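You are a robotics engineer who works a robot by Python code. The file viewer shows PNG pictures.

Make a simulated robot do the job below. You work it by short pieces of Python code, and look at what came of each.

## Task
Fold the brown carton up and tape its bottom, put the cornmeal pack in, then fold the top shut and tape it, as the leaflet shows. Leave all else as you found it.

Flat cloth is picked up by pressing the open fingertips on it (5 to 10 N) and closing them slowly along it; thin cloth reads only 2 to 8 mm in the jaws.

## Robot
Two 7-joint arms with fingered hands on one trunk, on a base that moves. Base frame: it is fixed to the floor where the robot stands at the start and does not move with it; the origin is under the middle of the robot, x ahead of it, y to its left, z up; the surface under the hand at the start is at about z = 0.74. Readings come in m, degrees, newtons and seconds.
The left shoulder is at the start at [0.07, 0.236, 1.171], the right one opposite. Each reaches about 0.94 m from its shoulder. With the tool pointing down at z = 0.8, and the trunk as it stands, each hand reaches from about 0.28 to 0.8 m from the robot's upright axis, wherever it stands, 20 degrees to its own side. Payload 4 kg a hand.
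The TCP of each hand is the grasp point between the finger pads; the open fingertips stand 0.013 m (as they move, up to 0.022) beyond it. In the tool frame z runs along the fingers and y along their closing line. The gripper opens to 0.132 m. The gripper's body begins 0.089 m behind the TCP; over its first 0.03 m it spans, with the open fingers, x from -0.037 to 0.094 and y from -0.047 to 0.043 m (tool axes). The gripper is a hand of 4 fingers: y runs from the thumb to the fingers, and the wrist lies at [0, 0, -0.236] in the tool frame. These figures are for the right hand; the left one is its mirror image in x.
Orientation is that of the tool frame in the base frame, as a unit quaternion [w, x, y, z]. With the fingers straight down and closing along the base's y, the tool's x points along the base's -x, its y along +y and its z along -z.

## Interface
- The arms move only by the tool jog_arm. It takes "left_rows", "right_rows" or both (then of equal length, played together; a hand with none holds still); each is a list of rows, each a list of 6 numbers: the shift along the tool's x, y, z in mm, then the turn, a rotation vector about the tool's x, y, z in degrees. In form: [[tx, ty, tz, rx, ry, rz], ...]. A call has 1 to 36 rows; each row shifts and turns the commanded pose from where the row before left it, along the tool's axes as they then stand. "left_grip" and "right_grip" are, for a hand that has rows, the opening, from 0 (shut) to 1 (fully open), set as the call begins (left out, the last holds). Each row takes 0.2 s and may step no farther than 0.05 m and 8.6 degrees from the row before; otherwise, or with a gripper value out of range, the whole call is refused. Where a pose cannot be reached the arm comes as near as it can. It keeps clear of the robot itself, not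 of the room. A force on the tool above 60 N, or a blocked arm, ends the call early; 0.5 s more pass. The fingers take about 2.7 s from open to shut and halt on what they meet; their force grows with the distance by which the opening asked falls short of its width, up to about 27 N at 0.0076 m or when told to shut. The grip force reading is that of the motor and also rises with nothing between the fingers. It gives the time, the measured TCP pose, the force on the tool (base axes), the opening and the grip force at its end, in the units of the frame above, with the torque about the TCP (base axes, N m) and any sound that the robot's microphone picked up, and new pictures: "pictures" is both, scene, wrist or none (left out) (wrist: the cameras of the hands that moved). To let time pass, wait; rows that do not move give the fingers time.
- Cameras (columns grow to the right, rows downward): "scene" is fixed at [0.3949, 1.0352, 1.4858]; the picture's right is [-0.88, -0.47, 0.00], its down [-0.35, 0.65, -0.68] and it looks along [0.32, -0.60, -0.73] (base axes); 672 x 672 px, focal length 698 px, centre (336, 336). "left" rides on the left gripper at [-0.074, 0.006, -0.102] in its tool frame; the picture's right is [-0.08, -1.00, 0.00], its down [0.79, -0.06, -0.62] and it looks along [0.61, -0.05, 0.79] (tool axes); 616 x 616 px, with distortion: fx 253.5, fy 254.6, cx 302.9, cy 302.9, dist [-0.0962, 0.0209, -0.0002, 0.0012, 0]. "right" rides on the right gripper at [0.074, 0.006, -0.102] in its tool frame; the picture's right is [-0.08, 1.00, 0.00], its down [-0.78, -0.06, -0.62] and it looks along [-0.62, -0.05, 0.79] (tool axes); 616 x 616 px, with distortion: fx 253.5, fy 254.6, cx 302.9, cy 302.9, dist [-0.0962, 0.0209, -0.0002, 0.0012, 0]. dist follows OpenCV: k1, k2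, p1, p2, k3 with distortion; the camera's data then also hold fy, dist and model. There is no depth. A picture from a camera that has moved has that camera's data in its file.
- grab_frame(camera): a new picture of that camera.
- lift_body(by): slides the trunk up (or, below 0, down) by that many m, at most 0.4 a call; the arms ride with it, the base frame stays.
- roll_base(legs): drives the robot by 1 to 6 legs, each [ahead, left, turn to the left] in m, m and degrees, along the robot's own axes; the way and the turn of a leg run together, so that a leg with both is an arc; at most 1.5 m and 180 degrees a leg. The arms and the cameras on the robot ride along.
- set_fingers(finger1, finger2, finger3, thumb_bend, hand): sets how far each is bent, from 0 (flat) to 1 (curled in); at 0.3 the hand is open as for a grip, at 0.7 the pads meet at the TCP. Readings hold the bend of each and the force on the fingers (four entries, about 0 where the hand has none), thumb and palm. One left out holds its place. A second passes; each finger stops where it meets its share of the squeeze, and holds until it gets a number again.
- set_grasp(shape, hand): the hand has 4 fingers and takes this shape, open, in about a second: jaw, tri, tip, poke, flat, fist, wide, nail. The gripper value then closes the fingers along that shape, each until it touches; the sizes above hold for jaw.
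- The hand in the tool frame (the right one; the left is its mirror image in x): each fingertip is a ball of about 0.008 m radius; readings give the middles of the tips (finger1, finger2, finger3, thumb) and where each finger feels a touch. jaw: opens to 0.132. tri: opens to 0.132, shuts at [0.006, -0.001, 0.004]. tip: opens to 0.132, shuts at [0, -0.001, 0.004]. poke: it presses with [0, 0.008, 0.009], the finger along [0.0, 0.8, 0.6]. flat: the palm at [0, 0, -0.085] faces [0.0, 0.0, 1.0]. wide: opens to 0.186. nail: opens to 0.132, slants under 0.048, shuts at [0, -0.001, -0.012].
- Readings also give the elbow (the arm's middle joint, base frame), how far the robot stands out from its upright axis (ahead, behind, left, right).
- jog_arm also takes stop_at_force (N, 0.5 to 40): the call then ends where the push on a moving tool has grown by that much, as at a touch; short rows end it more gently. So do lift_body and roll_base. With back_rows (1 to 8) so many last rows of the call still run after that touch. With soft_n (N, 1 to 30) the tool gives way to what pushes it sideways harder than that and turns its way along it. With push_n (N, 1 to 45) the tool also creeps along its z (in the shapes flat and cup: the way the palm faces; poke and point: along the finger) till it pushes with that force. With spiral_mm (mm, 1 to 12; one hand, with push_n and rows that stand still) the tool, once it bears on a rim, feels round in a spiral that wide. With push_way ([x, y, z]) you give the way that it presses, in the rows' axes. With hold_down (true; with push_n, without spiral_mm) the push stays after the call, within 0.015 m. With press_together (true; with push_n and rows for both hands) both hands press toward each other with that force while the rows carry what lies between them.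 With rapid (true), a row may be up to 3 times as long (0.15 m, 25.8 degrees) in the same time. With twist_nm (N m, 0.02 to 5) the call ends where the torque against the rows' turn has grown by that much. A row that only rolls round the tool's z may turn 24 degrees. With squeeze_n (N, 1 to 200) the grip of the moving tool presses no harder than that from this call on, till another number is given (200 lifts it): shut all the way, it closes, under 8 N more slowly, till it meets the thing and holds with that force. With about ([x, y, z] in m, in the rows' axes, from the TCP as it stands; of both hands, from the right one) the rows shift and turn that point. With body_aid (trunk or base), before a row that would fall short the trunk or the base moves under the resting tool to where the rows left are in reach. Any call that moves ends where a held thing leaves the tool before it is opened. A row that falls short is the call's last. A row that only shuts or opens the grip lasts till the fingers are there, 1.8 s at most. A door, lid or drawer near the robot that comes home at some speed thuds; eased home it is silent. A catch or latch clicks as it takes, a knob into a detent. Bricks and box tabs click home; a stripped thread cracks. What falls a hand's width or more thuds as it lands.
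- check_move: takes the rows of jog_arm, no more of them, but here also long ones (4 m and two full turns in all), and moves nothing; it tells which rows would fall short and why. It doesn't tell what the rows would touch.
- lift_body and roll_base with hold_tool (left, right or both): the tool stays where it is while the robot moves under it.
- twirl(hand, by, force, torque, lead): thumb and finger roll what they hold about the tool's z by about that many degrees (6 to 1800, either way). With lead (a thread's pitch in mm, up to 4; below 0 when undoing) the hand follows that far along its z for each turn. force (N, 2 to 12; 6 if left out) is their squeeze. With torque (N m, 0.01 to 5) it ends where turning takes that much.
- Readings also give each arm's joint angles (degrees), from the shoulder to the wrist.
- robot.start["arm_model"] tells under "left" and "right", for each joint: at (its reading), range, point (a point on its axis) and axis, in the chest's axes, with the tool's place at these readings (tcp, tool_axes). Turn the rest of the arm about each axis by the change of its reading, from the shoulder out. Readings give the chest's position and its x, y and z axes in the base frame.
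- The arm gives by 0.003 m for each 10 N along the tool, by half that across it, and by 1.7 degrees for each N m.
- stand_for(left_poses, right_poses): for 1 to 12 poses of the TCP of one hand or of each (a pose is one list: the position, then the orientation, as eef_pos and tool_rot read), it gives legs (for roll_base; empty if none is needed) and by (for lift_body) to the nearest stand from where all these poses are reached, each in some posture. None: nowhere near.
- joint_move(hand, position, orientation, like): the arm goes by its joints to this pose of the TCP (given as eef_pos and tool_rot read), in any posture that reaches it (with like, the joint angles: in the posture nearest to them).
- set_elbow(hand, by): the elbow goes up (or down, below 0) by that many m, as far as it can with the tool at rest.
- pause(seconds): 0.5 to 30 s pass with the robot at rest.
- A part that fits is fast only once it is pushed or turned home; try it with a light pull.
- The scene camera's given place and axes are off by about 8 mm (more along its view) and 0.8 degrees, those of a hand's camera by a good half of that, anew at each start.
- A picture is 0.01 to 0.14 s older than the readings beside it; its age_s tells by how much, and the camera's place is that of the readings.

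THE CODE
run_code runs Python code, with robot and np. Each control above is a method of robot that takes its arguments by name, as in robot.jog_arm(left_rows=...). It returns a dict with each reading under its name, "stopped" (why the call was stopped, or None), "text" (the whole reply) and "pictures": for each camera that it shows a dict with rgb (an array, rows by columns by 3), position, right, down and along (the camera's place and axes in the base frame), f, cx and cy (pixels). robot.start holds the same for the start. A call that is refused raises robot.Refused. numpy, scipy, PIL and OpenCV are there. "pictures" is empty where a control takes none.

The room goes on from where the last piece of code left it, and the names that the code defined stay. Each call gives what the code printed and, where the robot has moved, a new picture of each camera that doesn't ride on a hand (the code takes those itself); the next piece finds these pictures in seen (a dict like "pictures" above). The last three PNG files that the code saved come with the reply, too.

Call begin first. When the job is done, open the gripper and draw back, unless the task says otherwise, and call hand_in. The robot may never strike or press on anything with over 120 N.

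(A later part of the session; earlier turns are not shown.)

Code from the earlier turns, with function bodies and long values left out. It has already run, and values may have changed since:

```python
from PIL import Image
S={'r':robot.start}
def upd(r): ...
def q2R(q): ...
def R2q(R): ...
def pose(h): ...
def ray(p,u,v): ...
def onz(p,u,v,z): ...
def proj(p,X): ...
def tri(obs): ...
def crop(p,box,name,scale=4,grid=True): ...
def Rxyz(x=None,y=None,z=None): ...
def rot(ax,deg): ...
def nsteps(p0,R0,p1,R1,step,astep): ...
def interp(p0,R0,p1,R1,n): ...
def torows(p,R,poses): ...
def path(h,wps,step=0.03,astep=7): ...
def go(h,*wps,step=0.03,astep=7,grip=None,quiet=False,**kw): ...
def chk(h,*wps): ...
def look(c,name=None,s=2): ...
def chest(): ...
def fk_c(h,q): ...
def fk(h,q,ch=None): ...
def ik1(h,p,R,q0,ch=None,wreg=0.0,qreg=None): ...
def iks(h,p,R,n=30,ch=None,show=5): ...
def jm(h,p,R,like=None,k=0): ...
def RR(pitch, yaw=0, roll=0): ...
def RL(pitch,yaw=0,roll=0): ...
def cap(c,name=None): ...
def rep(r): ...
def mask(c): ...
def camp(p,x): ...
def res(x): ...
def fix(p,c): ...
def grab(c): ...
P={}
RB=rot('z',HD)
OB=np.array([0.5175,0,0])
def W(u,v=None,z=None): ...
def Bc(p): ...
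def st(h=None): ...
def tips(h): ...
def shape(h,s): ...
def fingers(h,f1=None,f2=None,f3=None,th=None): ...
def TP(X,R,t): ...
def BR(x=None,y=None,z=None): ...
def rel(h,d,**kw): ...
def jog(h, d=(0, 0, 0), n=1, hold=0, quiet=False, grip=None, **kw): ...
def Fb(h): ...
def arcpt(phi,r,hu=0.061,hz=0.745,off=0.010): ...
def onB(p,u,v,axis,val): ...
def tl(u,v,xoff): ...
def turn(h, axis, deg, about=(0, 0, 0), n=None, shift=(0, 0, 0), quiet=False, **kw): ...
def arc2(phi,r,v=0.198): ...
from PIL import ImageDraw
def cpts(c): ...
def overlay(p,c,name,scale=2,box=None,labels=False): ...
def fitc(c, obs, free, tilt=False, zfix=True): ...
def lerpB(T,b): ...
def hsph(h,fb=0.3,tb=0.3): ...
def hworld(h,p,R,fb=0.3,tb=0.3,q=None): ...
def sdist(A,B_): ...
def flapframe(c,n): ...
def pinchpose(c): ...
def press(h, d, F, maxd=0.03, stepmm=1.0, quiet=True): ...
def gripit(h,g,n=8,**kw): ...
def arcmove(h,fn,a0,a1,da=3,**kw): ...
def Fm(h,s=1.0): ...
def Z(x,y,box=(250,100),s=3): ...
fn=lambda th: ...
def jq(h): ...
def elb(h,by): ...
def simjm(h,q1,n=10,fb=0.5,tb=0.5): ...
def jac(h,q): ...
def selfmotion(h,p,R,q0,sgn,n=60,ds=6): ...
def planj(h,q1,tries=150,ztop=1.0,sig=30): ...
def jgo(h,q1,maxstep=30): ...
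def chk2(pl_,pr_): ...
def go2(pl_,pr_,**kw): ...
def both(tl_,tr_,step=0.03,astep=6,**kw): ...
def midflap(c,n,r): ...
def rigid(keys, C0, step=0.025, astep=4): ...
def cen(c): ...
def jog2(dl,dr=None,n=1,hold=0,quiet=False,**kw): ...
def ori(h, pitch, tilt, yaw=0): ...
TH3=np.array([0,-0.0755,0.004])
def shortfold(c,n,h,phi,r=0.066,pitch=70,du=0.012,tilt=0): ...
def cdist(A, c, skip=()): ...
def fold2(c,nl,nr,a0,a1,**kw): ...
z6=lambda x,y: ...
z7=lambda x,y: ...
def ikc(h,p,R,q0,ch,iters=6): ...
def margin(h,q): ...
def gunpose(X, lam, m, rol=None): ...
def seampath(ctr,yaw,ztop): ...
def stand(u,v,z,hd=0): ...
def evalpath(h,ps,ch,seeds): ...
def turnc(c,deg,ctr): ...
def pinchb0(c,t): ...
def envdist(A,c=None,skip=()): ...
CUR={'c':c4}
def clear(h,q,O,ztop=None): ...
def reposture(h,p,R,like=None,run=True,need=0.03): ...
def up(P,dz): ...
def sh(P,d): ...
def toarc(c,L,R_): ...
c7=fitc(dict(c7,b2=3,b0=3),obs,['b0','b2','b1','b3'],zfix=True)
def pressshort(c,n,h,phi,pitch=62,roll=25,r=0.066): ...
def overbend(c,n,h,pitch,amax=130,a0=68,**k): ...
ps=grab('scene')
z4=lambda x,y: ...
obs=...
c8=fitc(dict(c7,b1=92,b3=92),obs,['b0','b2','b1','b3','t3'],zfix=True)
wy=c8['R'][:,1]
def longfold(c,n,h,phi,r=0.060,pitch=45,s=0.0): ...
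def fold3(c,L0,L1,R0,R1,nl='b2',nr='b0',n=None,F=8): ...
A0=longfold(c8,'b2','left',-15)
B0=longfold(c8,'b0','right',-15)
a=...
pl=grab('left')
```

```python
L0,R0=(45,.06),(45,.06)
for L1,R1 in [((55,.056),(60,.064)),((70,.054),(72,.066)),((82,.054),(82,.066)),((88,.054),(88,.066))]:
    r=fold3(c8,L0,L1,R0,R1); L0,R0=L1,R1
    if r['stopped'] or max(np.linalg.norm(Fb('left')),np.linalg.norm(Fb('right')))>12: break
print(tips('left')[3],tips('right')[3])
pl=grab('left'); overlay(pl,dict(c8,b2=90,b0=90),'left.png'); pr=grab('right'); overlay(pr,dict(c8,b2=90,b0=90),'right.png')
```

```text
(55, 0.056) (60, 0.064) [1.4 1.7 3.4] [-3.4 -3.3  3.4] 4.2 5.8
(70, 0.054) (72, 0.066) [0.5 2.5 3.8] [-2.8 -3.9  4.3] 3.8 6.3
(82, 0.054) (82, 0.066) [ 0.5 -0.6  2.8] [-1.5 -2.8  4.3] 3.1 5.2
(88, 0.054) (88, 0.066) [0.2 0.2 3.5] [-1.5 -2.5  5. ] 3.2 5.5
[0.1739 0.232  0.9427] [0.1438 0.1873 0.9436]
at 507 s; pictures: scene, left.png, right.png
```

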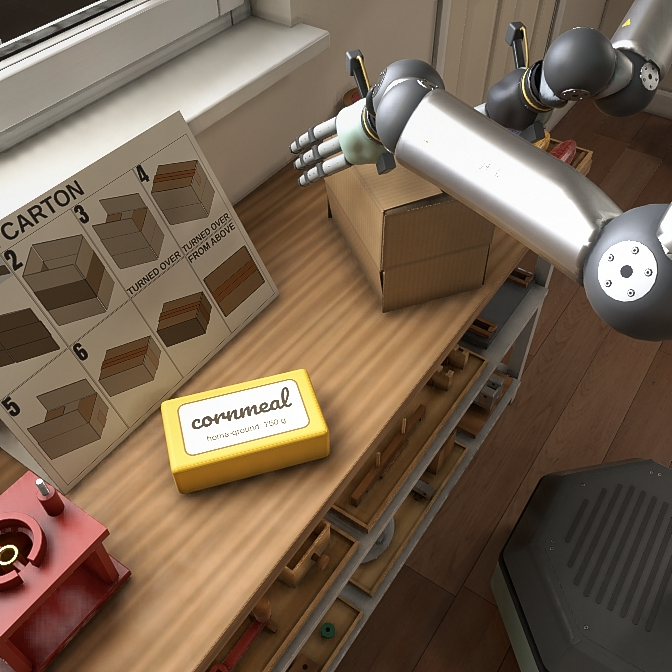

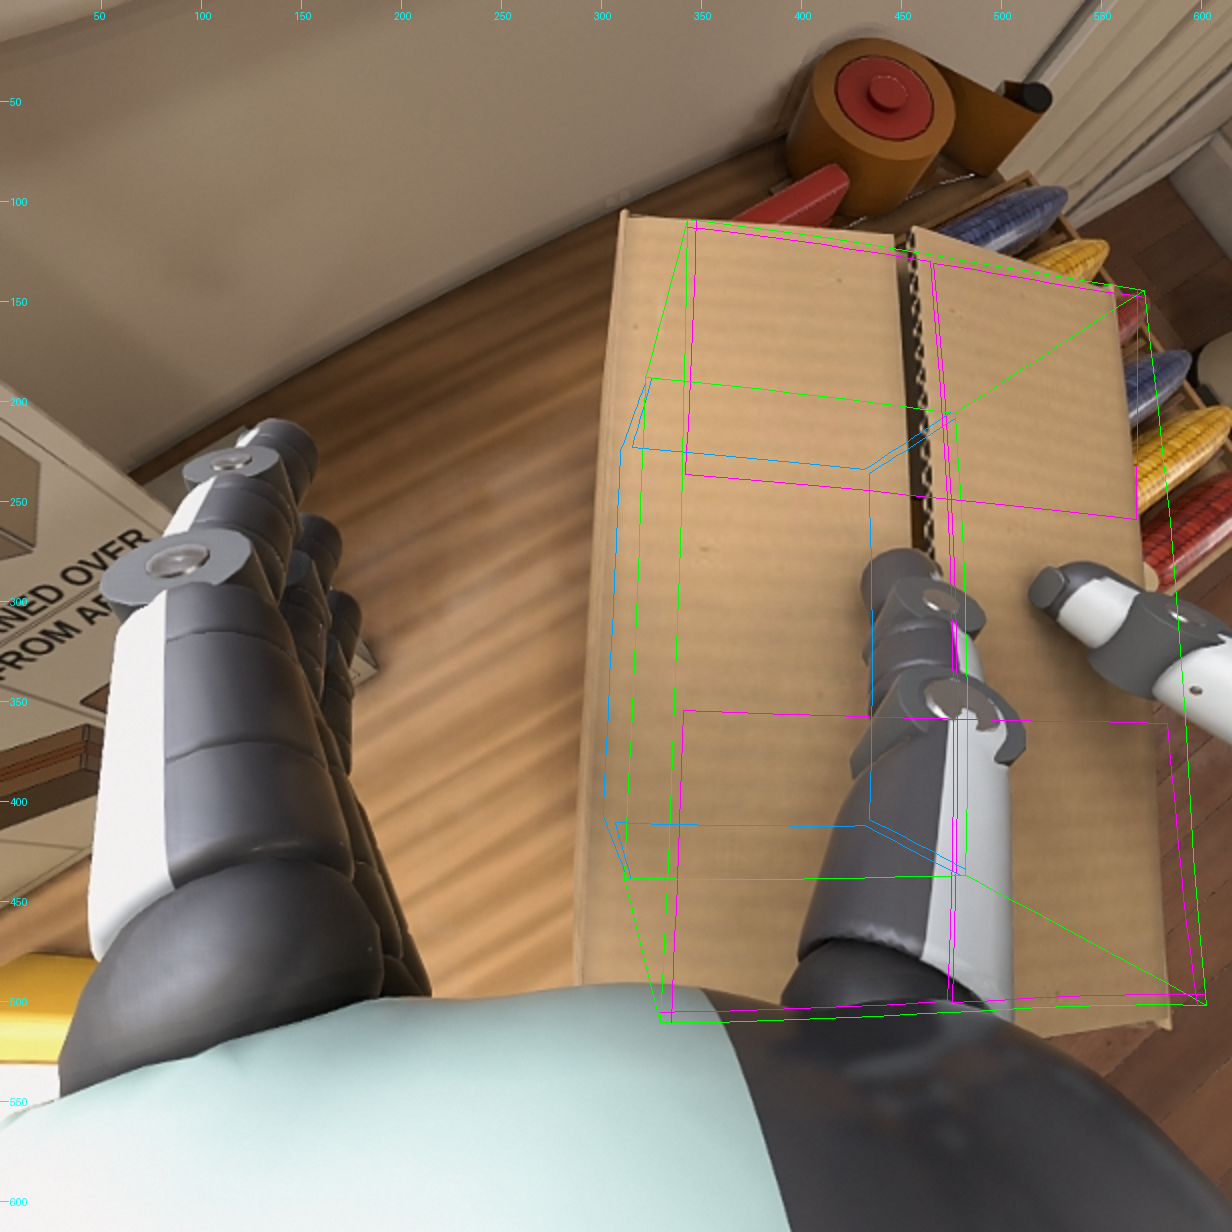

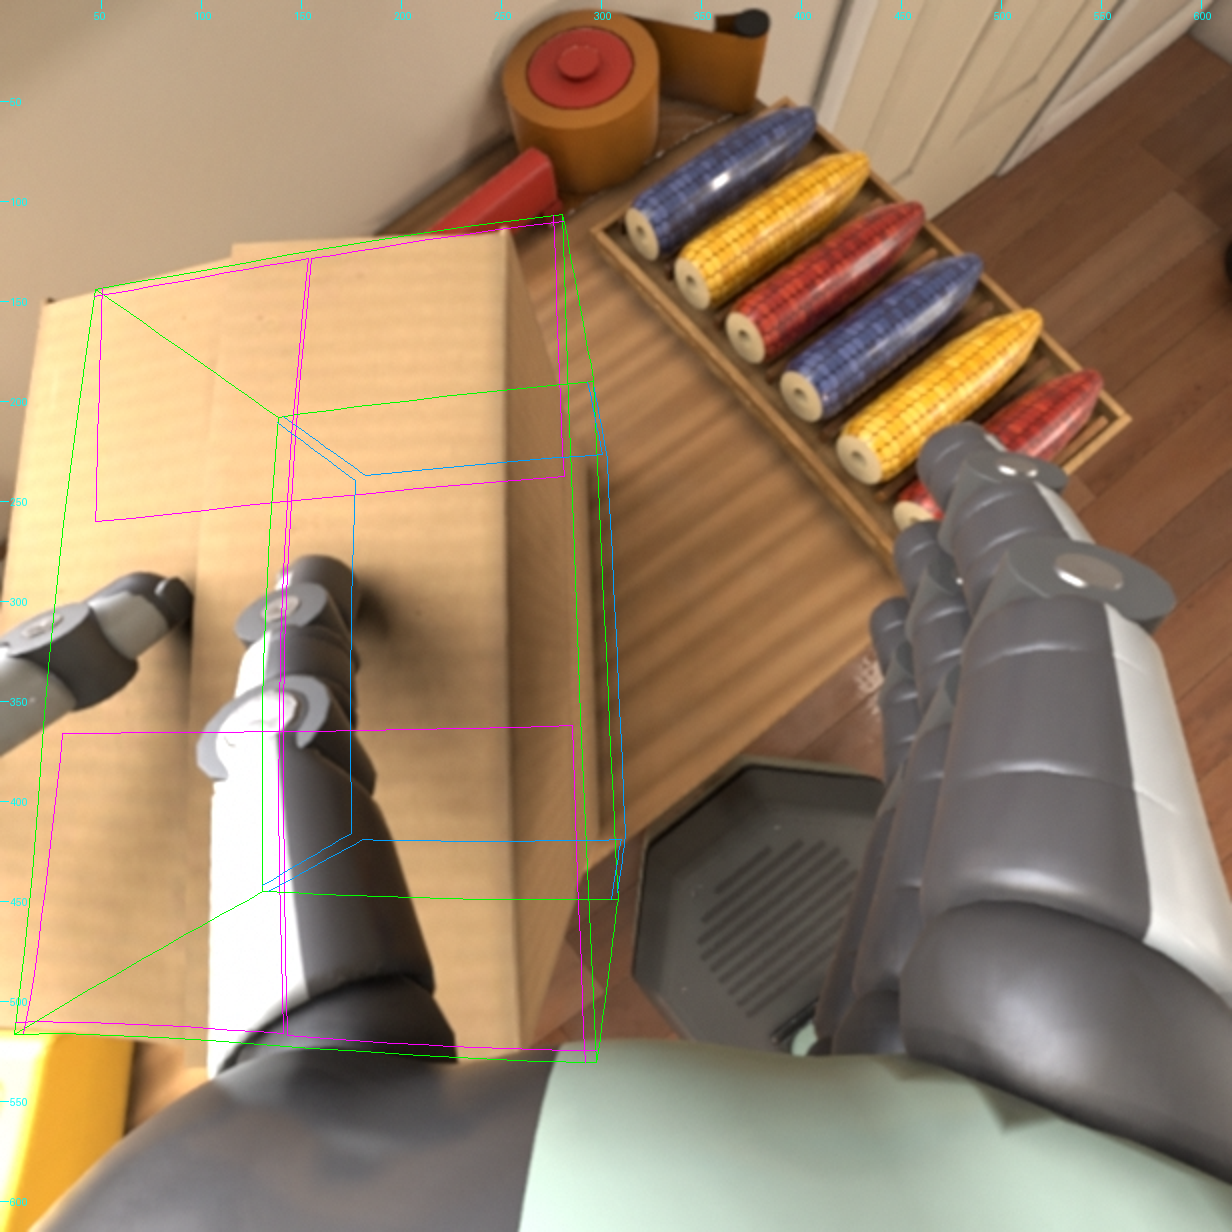

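```python
for i in range(12):
    dl=-0.002 if Fb('left')[2]<8 else 0; dr=-0.002 if Fb('right')[2]<9 else 0
    if dl==0 and dr==0: break
    jog2((0,0,dl),(0,0,dr),hold=3,quiet=True); print(tips('left')[3][2].round(4),tips('right')[3][2].round(4),Fb('left').round(1),Fb('right').round(1))
upd(robot.pause(seconds=3)); print(Fb('left').round(1),Fb('right').round(1))
plc=grab('left'); prc=grab('right'); crop(plc,(0,0,616,616),'left.png',2)
jog2(0.004*wy+[0,0,0.03],-0.004*wy+[0,0,0.03],n=6)
jog2(0.02*wy+[0,0,0.04],-0.02*wy+[0,0,0.03],n=3)
pl=look('left','a.png')
```

```text
0.9406 0.943 [0.2 1.2 2.3] [-0.7 -1.3  4.5]
0.9386 0.9405 [-0.2 -0.4  2.1] [-0.7 -2.8  4.6]
0.9371 0.9389 [-0.2 -0.2  2.6] [-0.1 -0.8  5.7]
0.9357 0.9353 [-0.5 -1.2  3.6] [-1.  -0.6  5.1]
0.9362 0.9361 [ 0.2 -0.3  6.5] [-0.6 -1.2  7.7]
0.9351 0.9352 [-0.4 -0.2  9.6] [ 0.3 -0.8  9.9]
[-0.3  0.4 10.3] [-0.6 -1.5 10.1]
left B [0.2171 0.2989 0.9613] z [ 0.58 -0.41 -0.71] y [ 0.58  0.82 -0.  ] F [-0.2 -0.4  0.7] w 0.1318 gf 0.2 ff [0.0, 0.0, 0.0, 0.0, 0.5, 0.0]
right B [0.0952 0.1232 0.9626] z [ 0.58 -0.41 -0.71] y [-0.57 -0.82 -0.  ] F [0.9 0.4 0.7] w 0.1314 gf 0.1 ff [0.1, 0.1, 0.0, 0.1, 0.1, 0.0]
left B [0.2286 0.3152 1.0003] z [ 0.58 -0.41 -0.71] y [ 0.58  0.82 -0.  ] F [ 0.5  0.4 -0.5] w 0.1319 gf 0.1 ff [0.1, 0.1, 0.1, 0.1, 0.0, 0.0]
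right B [0.084  0.107  0.9907] z [ 0.58 -0.41 -0.71] y [-0.57 -0.82 -0.  ] F [0.4 0.1 0.2] w 0.1321 gf 0.1 ff [0.0, 0.1, 0.1, 0.0, 0.0, 0.0]
at 520 s; pictures: scene, left.png, a.png
```

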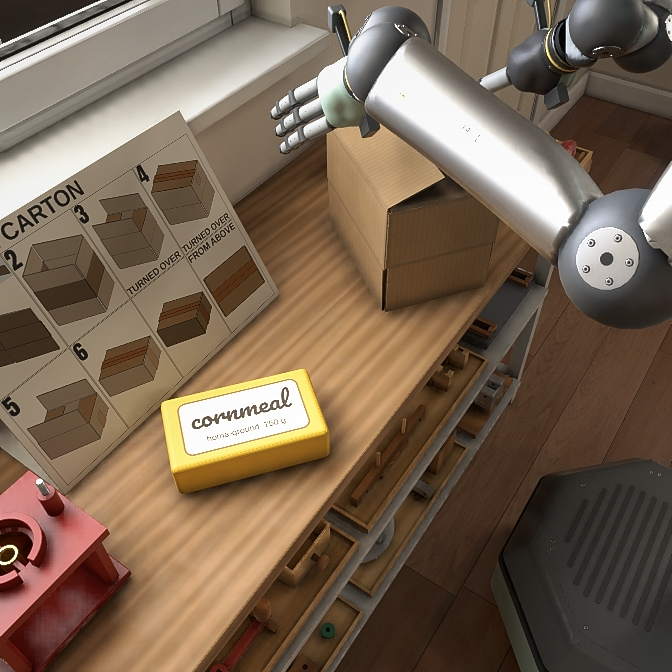

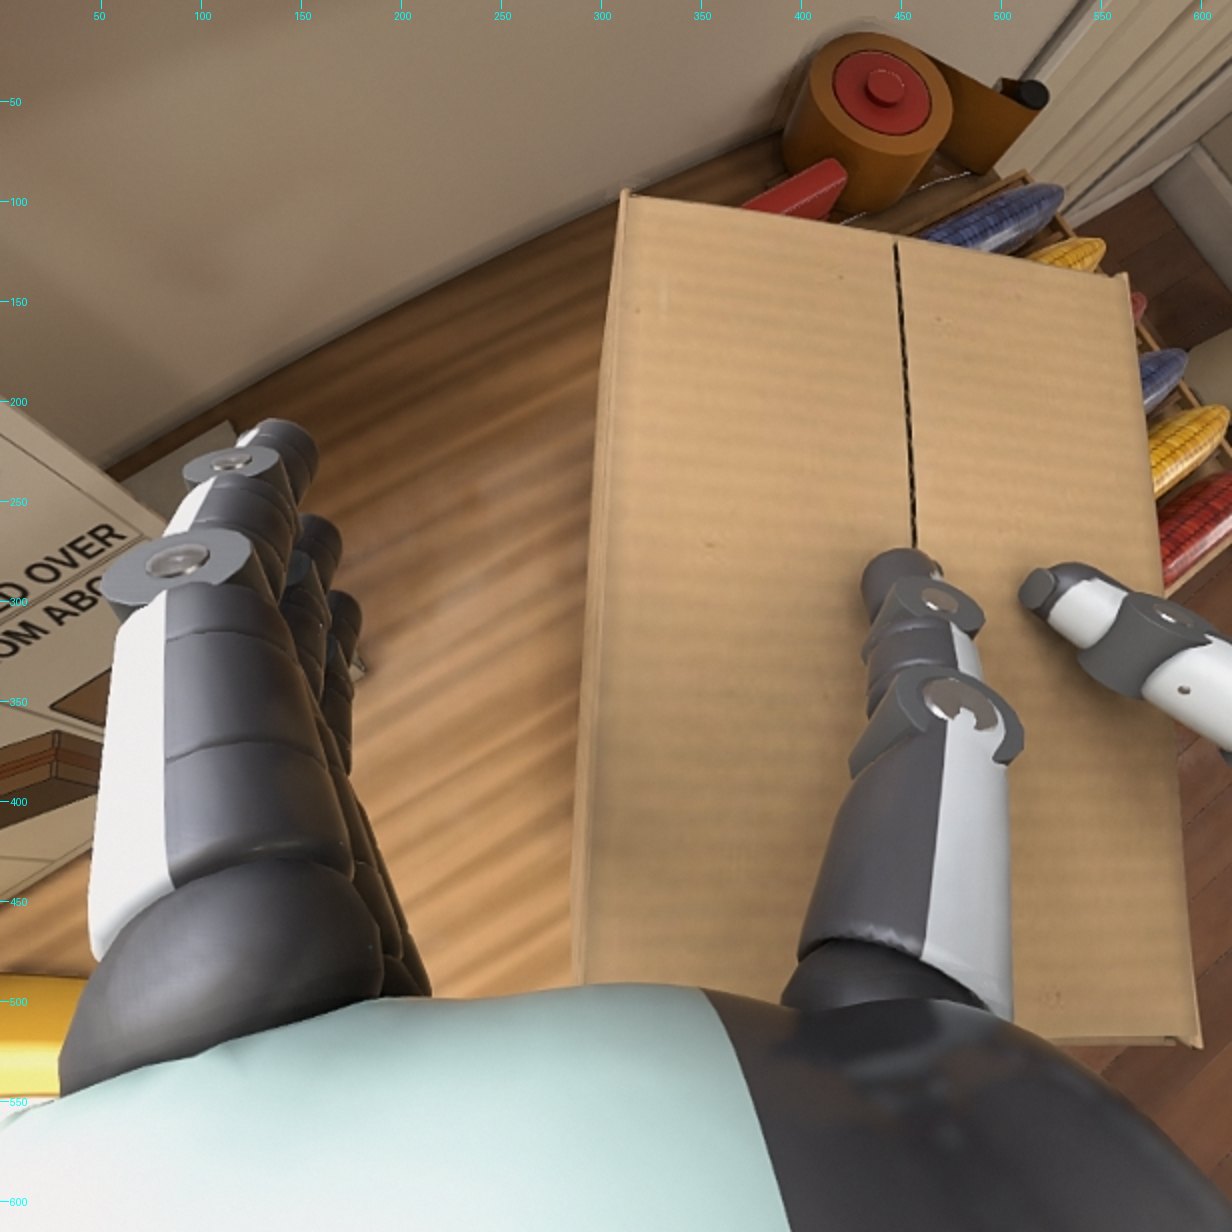

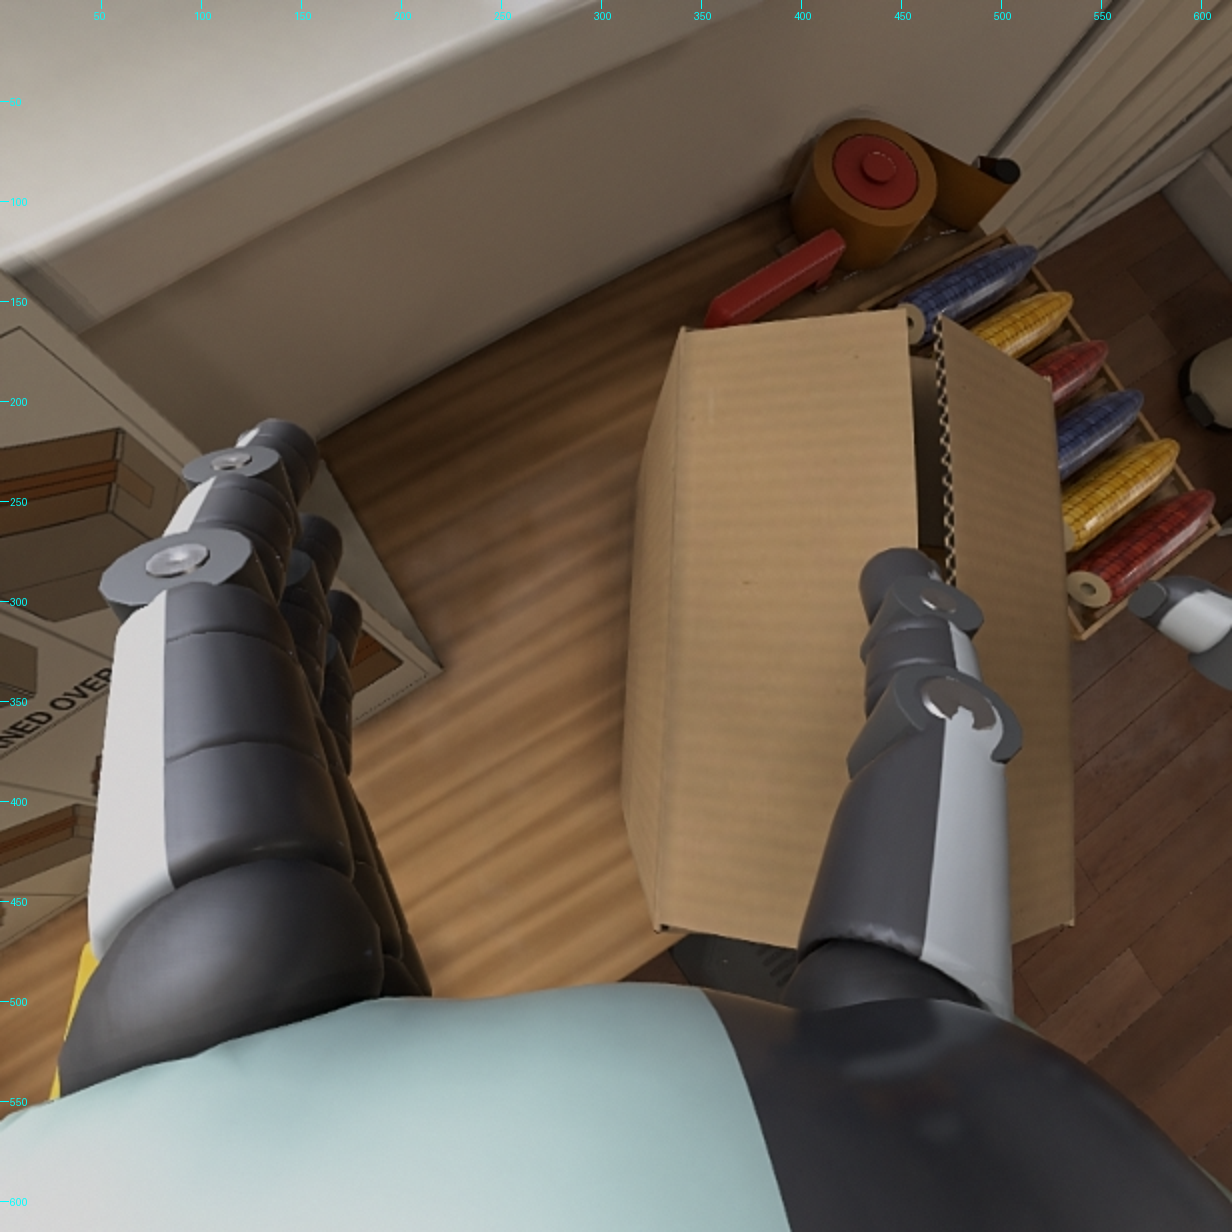

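```python
c9=dict(c8,b0=62,b2=62); c9['o']=c8['o']+0.016*wy; CUR['c']=c9
ga=np.array([0.07,-0.9975,0]); gb=np.array([0.9975,0.07,0])
def pickpose(tilt=3,v=0.009,z=0.767):
    X=np.array([0.3885,v,z]); R=RB@Rxyz(x=-ga,z=np.array([0,0,-1.])*np.cos(np.radians(tilt))+gb*np.sin(np.radians(tilt)))
    return TP(X,R,[0,0,0.004])
Pk=pickpose()
for u,z in [(-0.32,1.2),(-0.32,1.25),(-0.31,1.15)]:
    print(u,z); o=iks('right',*Pk,ch=stand(u,0.206,z),show=4)
print(envdist(hworld('right',*Pk,0.56,0.56),c9,('bench',)), S['r']['stands out'],S['r']['robot x, y, heading'])
print(jq('left'),jq('right'))
```

```text
-0.32 1.2
25 [ 56.   3.  -1.  35. -59. -87.  53.] elbow [ 0.56 -0.05  1.03]
24 [ 57.   3.  -2.  34. -60. -86.  55.] elbow [ 0.57 -0.06  1.04]
19 [ 47.  -3.  -6.  52.  20. -96. -17.] elbow [ 0.54 -0.01  0.99]
19 [ 46.  -3.  -6.  52.  18. -96. -16.] elbow [ 0.54 -0.01  0.98]
-0.32 1.25
27 [ 56.   4. -10.  29. -49. -77.  47.] elbow [ 0.56 -0.06  1.08]
25 [ 57.   4. -11.  27. -51. -75.  49.] elbow [ 0.57 -0.06  1.09]
23 [ 58.   5. -13.  25. -53. -73.  51.] elbow [ 0.57 -0.06  1.09]
22 [ 46.  -1.  -2.  44. -15. -88.  13.] elbow [ 0.53 -0.03  1.03]
-0.31 1.15
10 [  57.   -1.   14.   40.  -74. -102.   62.] elbow [ 0.58 -0.04  0.99]
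10 [  45.   -3.   -2.   62.   -1. -105.    0.] elbow [ 0.54 -0.02  0.93]
10 [  45.   -3.   -1.   62.   -4. -105.    2.] elbow [ 0.54 -0.02  0.93]
10 [  45.   -2.   -4.   62.    6. -105.   -5.] elbow [ 0.54 -0.02  0.93]
(0.022, 'tray', 31) [0.729, 0.288, 0.445, 0.382] [0.1206, 0.2539, -6.0]
[ 22.3  24.1 -24.3  91.6 -46.8 -39.9 134.5] [  60.6   17.2 -118.1  102.1   64.9 -113.3  164.6]
at 520 s; pictures: none, as the robot has not moved
```

```python
go('right',(W(0.08,0.0,1.05),RR(45,-25)),quiet=True)
go('left',(W(0.17,0.42,1.08),RL(35,-40)),(W(0.12,0.52,1.15),RL(20,-50))); print(jq('left'))
reposture('right',W(0.17,-0.04,1.09),RR(62,0,-90),like=[25,5,-8,85,0,-85,5]);
```

```text
off by 0.0037 0.4
left B [0.1216 0.5205 1.1508] z [ 0.6  -0.72 -0.34] y [ 0.77  0.64 -0.  ] F [-0.7 -0.5 -0.3] w 0.1318 gf 0.1 ff [0.0, 0.1, 0.1, 0.0, 0.0, 0.0]
[ -6.4  50.1  15.1 104.2 -57.8  15.6 130.8]
ik err 0.0001
to [ 13.   2.  -1. 114.  10. -99.  -7.]
clearance 0.124 [  50.   18.  -65.  113.   43. -107.   85.] start 0.131 end 0.119
min clearance 0.119
[0.122 0.09  1.107] [  62.1   33.6 -102.9  121.6   56.7 -102.9  133.2] dq 2.0
[0.156 0.151 1.167] [  57.7   25.5  -86.1  117.3   53.3 -105.8  107.7] dq 2.0
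[0.185 0.172 1.217] [  52.    18.4  -67.4  113.5   46.5 -107.8   83.6] dq 3.0
[0.195 0.156 1.226] [  43.6   15.6  -53.   114.3   41.7 -106.4   58.7] dq 4.0
[0.205 0.112 1.207] [  32.4   11.1  -35.   114.6   31.  -103.8   36.3] dq 3.0
[0.201 0.043 1.161] [  22.5    6.5  -17.8  114.6   19.7 -101.7   14.7] dq 1.0
[ 0.171 -0.038  1.093] [ 12.5   1.8  -0.6 114.8   9.1 -99.4  -7.5] dq 1.0
at 533 s; pictures: scene
```

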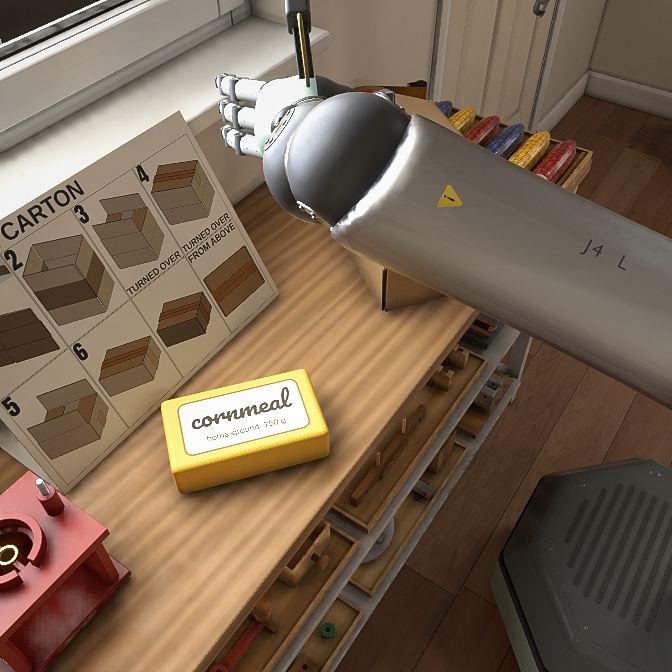

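```python
def armsph(h,fb=0.3,tb=0.3):
    A=hworld(h,*pose(h),fb,tb,jq(h)); pb=(fk(h,jq(h))[2]-OB)@RB
    return np.vstack([A,[list(pb[3]+(pb[1]-pb[3])*t)+[0.06] for t in np.linspace(0,1,5)]])
def shiftclear(du,dv,dz):
    return [envdist(armsph(h)+[du,dv,dz,0],CUR['c']) for h in ('left','right')]
print(shiftclear(0.1,0,0),shiftclear(0.1,0,-0.1),shiftclear(0.1,0,-0.19))
def drive(a,l=0,t=0,**kw):
    r=upd(robot.roll_base(legs=[[a,l,t]],**kw)); rep(r); print('base',Bc(r['robot x, y, heading'][:2]+[0]),r['robot x, y, heading'][2]); return r
def lift(by,**kw):
    r=upd(robot.lift_body(by=by,**kw)); rep(r); print('chest',Bc(chest()[0])); return r
if min(a[0] for a in shiftclear(0.1,0,-0.19))>0.02:
    drive(0.10); lift(-0.19); st()
    chk('right',up(Pk,0.10),Pk)
```

```text
[(0.171, 'leaflet', 18), (0.123, 'wall', 18)] [(0.12, 'leaflet', 18), (0.111, 'sill', 0)] [(0.076, 'leaflet', 18), (0.06, 'b0', 41)]
base [-0.3258  0.2047  0.    ] -6.4
chest [-0.3227  0.2072  1.2523]
left B [0.2198 0.5225 0.9597] z [ 0.6  -0.72 -0.34] y [ 0.77  0.64 -0.  ] F [ 0.5 -0.1  0.7] w 0.1318 gf 0.1 ff [0.1, 0.0, 0.1, 0.0, 0.0, 0.0]
right B [ 0.2699 -0.0397  0.9039] z [ 0.47  0.   -0.88] y [0.88 0.   0.47] F [ 0.2  0.3 -0.3] w 0.1321 gf 0.0 ff [0.0, 0.1, 0.0, 0.0, 0.0, 0.0]
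3 rows: every row is in reach
right fingertips at the last pose, as now bent (base frame): [[0.98, -0.015, 0.767], [0.979, -0.038, 0.767], [0.978, -0.061, 0.767], [0.829, -0.031, 0.761]]
at 538 s; pictures: scene
```

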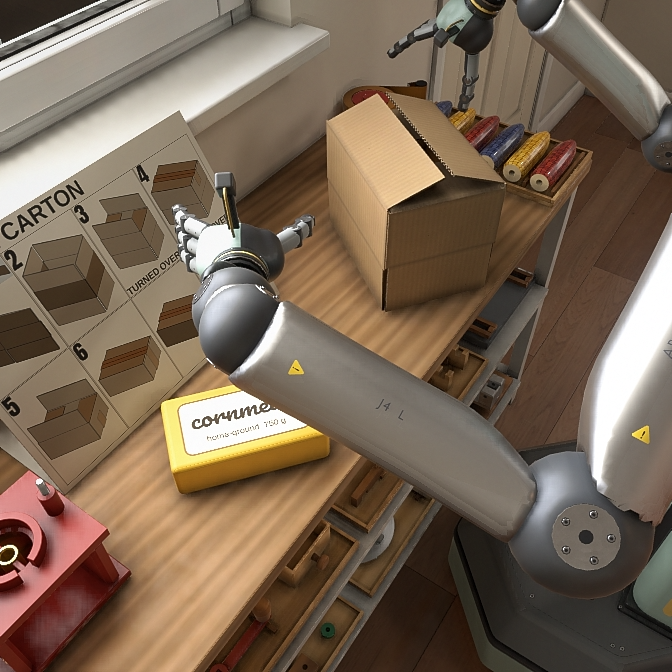

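```python
gripit('right',0.32,n=10,squeeze_n=200)
go('right',(W(0.33,-0.01,0.86),RR(78,0,-90)),up(Pk,0.05),step=0.015,astep=4,stop_at_force=4)
def marks(p,pts,name,scale=2,box=None,col=(0,255,0)):
    n=p['rgb'].shape[0]; box=box or (0,0,n,n); crop(p,box,name,scale); im=Image.open(name); d=ImageDraw.Draw(im)
    for X in pts:
        if (W(X)-p['position'])@p['along']<0.01: continue
        u,v=(proj(p,W(X))-box[:2]+0.5)*scale; d.line([(u-6,v),(u+6,v)],fill=col); d.line([(u,v-6),(u,v+6)],fill=col)
    im.save(name)
pr=grab('right'); marks(pr,[(0.391,0.1015,0.784),(0.3733,0.0987,0.784),(0.3987,-0.0257,0.784),(0.3815,-0.028,0.784),Bc(P['rollc']),Bc(P['roller']),Bc(P['blade']),Bc(P['traycorner']),Bc(P['benchcorner'])],'right.png'); print(tips('right'),jq('right'))
```

```text
right B [ 0.27   -0.0381  0.9033] z [ 0.47  0.   -0.88] y [0.88 0.   0.47] F [-0.7  0.3  0.3] w 0.0423 gf 0.0 ff [0.1, 0.1, 0.0, 0.0, 0.0, 0.1]
right B [0.3874 0.0078 0.8202] z [ 0.05  0.   -1.  ] y [1.   0.06 0.05] F [ 0.5 -0.  -0.4] w 0.0423 gf 0.0 ff [0.0, 0.1, 0.1, 0.1, 0.0, 0.0]
[[ 0.415   0.0329  0.8171]
 [ 0.4167  0.0094  0.8162]
 [ 0.418  -0.0126  0.8162]
 [ 0.3563  0.0055  0.8148]] [ 45.   -2.1  -2.9  54.7   5.9 -96.5  -5.5]
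at 549 s; pictures: scene, right.png
```

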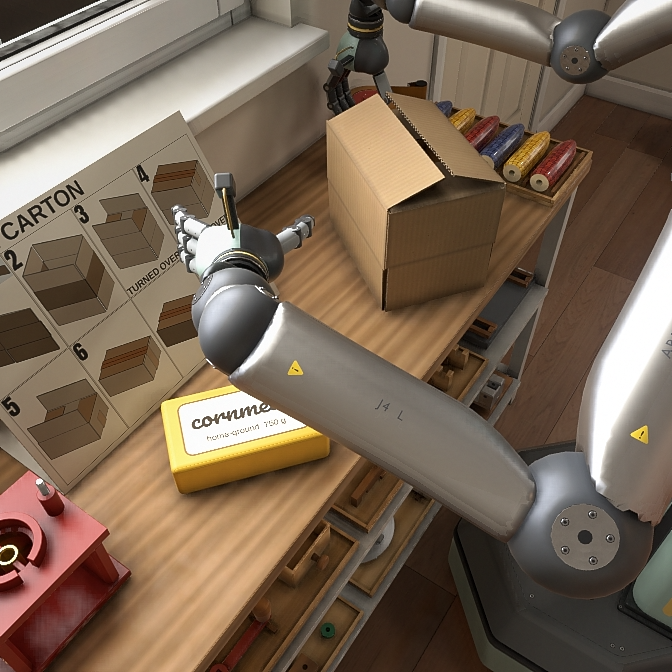

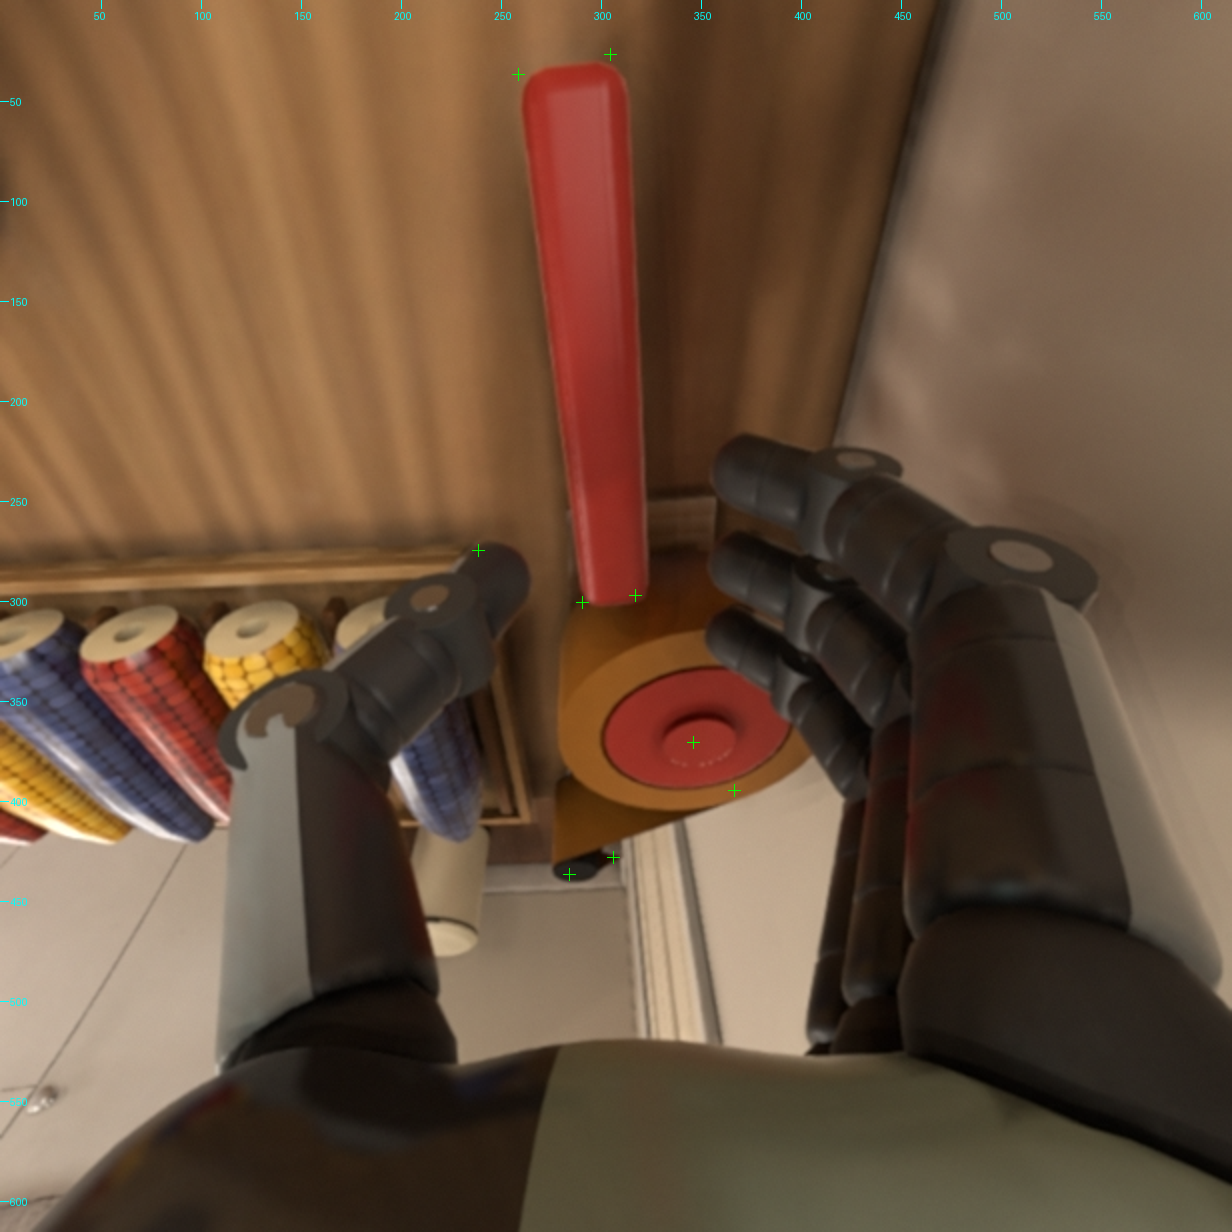

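```python
Pk=sh(pickpose(z=0.766),(0.002,0,0))
go('right',Pk,step=0.008,stop_at_force=4); print(tips('right'))
pr0=grab('right'); crop(pr0,(0,0,616,616),'a.png',2)
F0=Fm('right',1.5); T0=np.array(S['r']['right_torque'])
gripit('right',0,n=10,squeeze_n=200); print(S['r']['right_fingertips'],S['r']['right_bend'])
PICK=pose('right')
jog('right',(0,0,0.02),n=5,hold=2); print(Fm('right',2)-F0,RB.T@(np.array(S['r']['right_torque'])-T0))
pr=look('right')
```

```text
right B [0.3915 0.0101 0.7688] z [ 0.05  0.   -1.  ] y [1.   0.07 0.05] F [-0.7 -0.6 -0.3] w 0.0423 gf 0.0 ff [0.0, 0.0, 0.0, 0.1, 0.0, 0.0]
[[ 0.4189  0.0354  0.7657]
 [ 0.4207  0.0119  0.7648]
 [ 0.4223 -0.01    0.7648]
 [ 0.3604  0.0075  0.7634]]
right B [0.3905 0.0106 0.7692] z [ 0.05  0.   -1.  ] y [1.   0.07 0.05] F [ 0.2  1.7 -0.5] w 0.0186 gf 27.0 ff [7.6, 7.6, 8.7, 0.0, 24.0, 0.0]
[[0.0233, 0.0135, 0.0048], [0.0001, 0.0135, 0.0053], [-0.0226, 0.0127, 0.0052], [-0.0001, -0.0206, 0.0034]] [0.67, 0.67, 0.67, 0.63]
right B [0.3919 0.0089 0.7906] z [ 0.05  0.01 -1.  ] y [1.   0.07 0.05] F [-0.9  0.7 -3.9] w 0.0186 gf 26.6 ff [9.5, 7.7, 7.8, 0.0, 25.1, 0.0]
[-0.1 -1.1 -4.4] [ 0.3419  0.0901 -0.05  ]
at 560 s; pictures: scene, a.png, right.png
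```

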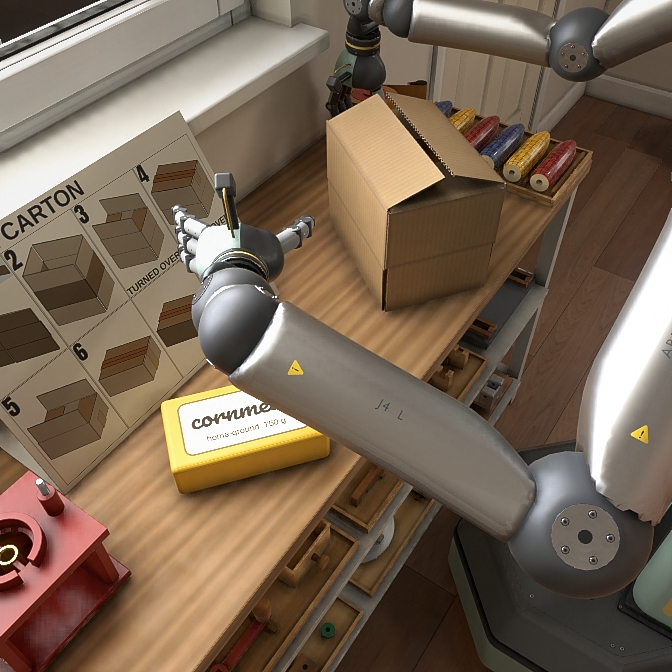

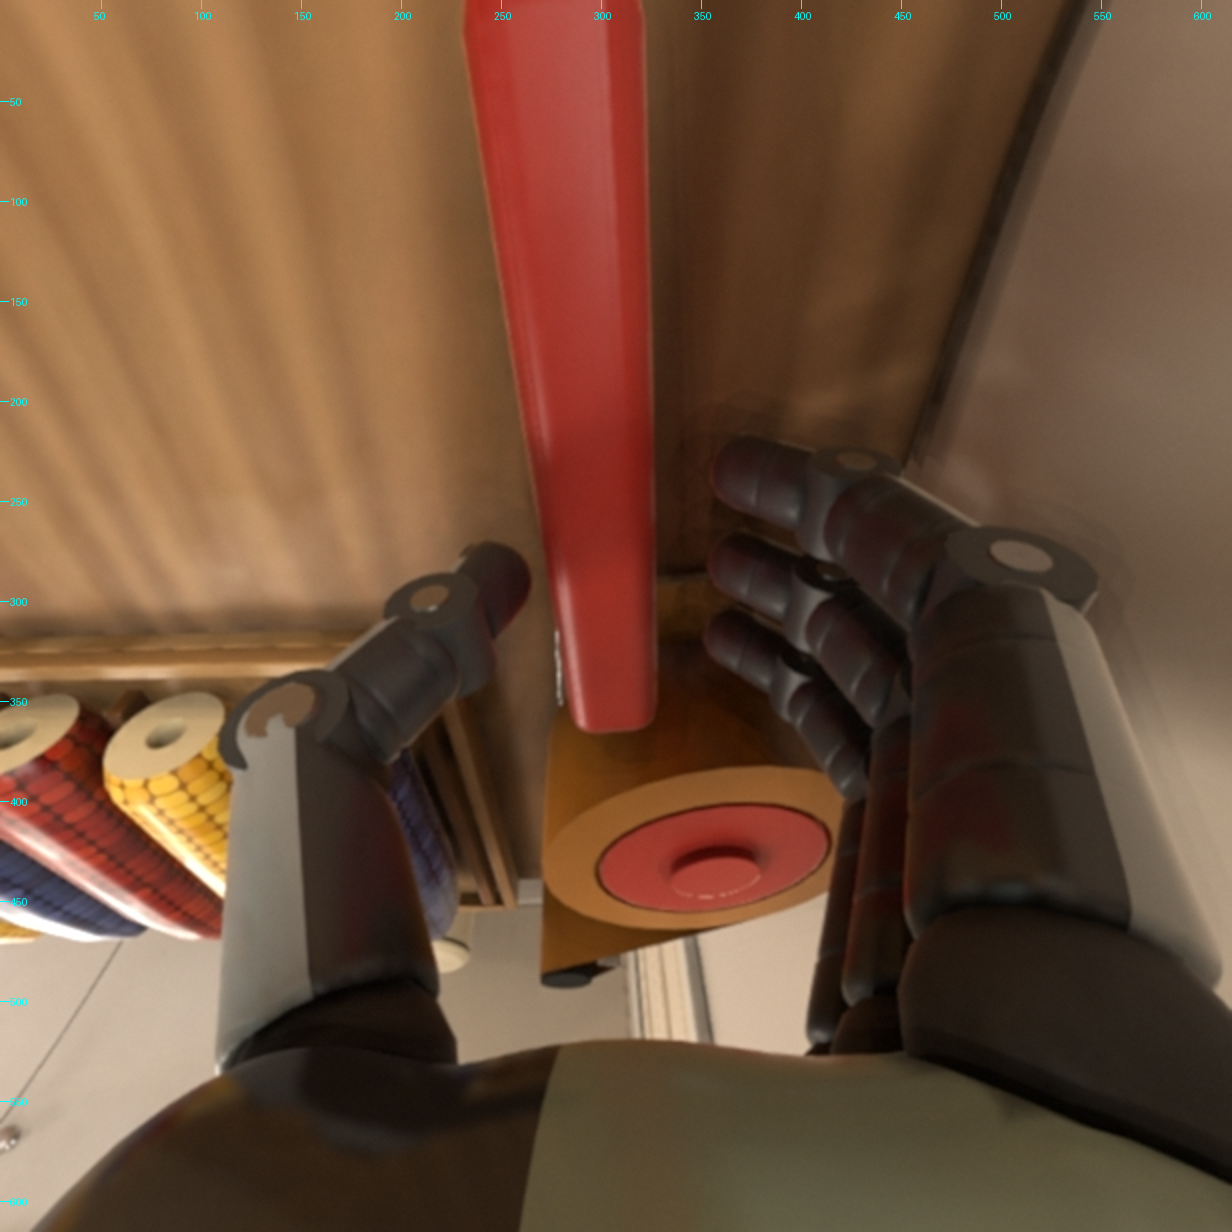

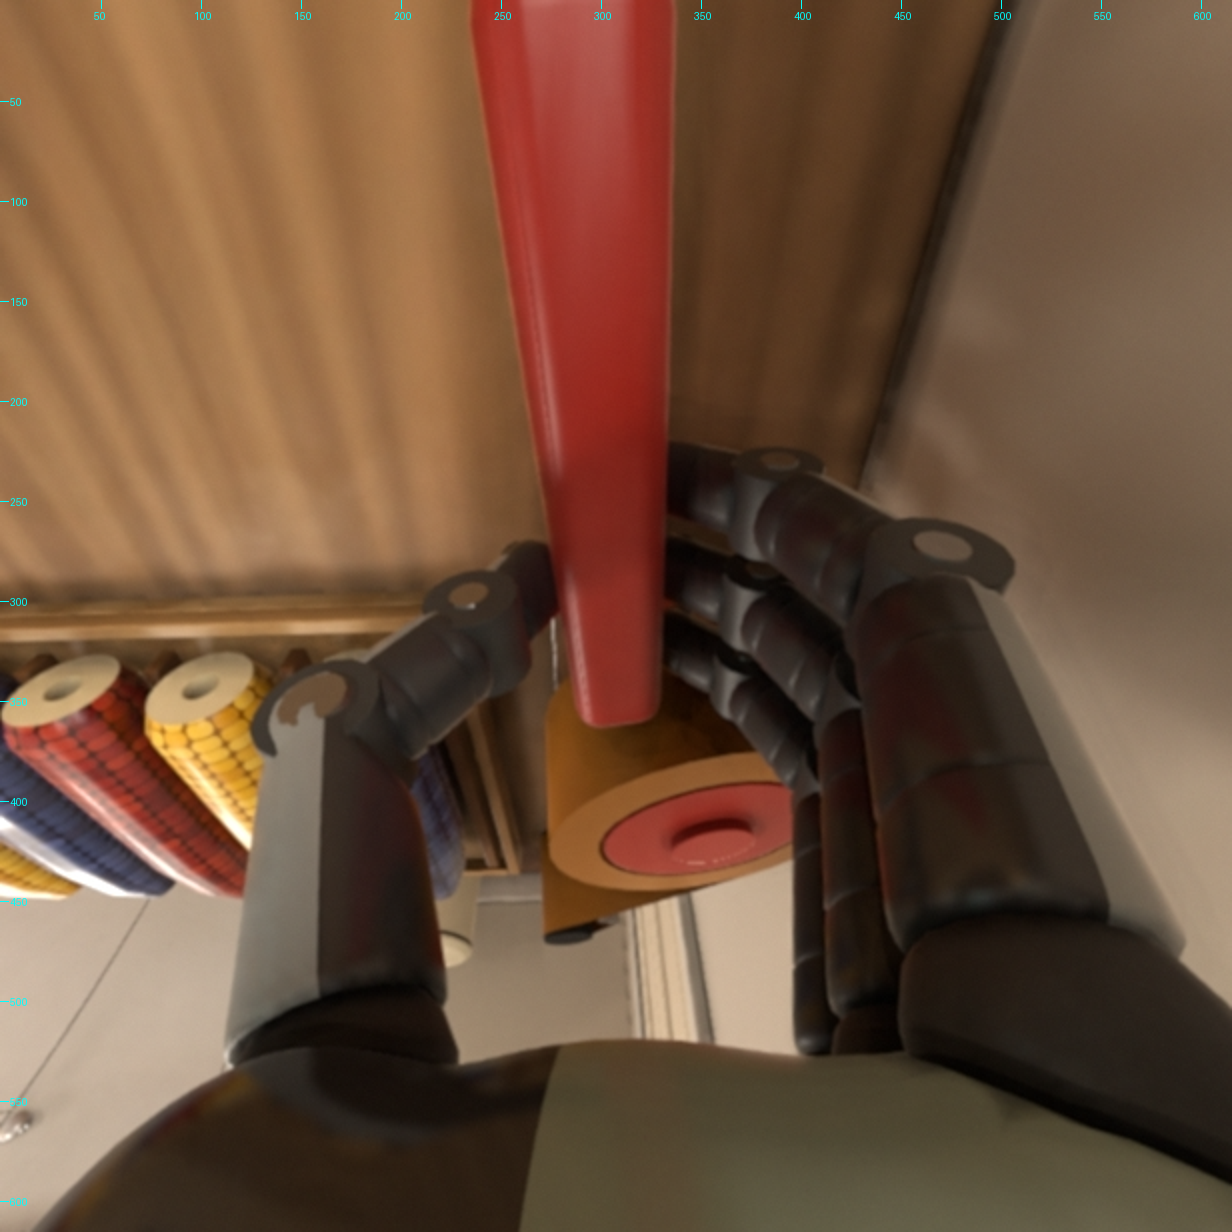

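```python
go('right',PICK,step=0.004,stop_at_force=6); print(Fm('right'),S['r']['right_torque'])
gripit('right',0.32,n=6)
pr=look('right','a.png')
r=fingers('right',0.9,0.5,0.9,0.9); upd(robot.pause(seconds=1.5)); st('right'); print(S['r']['right_fingertips'],S['r']['right_bend']); print(r['text'][-600:])
pr=look('right')
```

```text
right B [0.3903 0.0101 0.7704] z [ 0.06 -0.01 -1.  ] y [1.   0.07 0.06] F [-0.2  0.4 -0.6] w 0.0182 gf 27.2 ff [7.2, 8.0, 10.5, 0.0, 25.7, 0.0]
[ 0.   1.5 -1.8] [-0.12, -0.06, 0.08]
right B [0.39   0.0111 0.769 ] z [ 0.05 -0.   -1.  ] y [1.   0.07 0.05] F [-0.6 -0.2 -0.6] w 0.0424 gf 0.1 ff [0.0, 0.0, 0.1, 0.1, 0.0, 0.0]
right B [0.3896 0.0116 0.7692] z [ 0.06 -0.   -1.  ] y [1.   0.07 0.06] F [-2.3  0.6  0.6] w 0.0273 gf 24.8 ff [12.2, 0.0, 11.2, 0.0, 26.0, 0.1]
[[0.0236, 0.0225, 0.0043], [-0.0001, 0.0398, 0.0056], [-0.0234, 0.0198, 0.0027], [-0.0007, -0.0119, -0.0021]] [0.61, 0.5, 0.64, 0.64]
1, 25.7, 0.0]
right_fingertips: [[0.0236, 0.0225, 0.0043], [-0.0001, 0.0398, 0.0056], [-0.0234, 0.0198, 0.0027], [-0.0007, -0.0119, -0.0021]]
right_touch: [[0.0238, 0.0179, 0.0039], -, [-0.0228, 0.0143, 0.0032], [0.0004, -0.0068, -0.0014]]
right_joint angles: [44.9, -2.6, -2.9, 46.4, 5.4, -87.8, -5.1]
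right_elbow: [0.5307, -0.0128, 1.031]
trunk travel left (down, up): [-0.731, 0.209]
robot x, y, heading: [0.2172, 0.2409, -6.4]
stands out: [0.78, 0.288, 0.59, 0.294]
chest position: [0.2208, 0.2432, 1.2521]
chest axes: [[0.9943, -0.1063, -0.0029], [0.1063, 0.9943, -0.0014], [0.003, 0.0011, 1.0]]
at 568 s; pictures: scene, a.png, right.png
```

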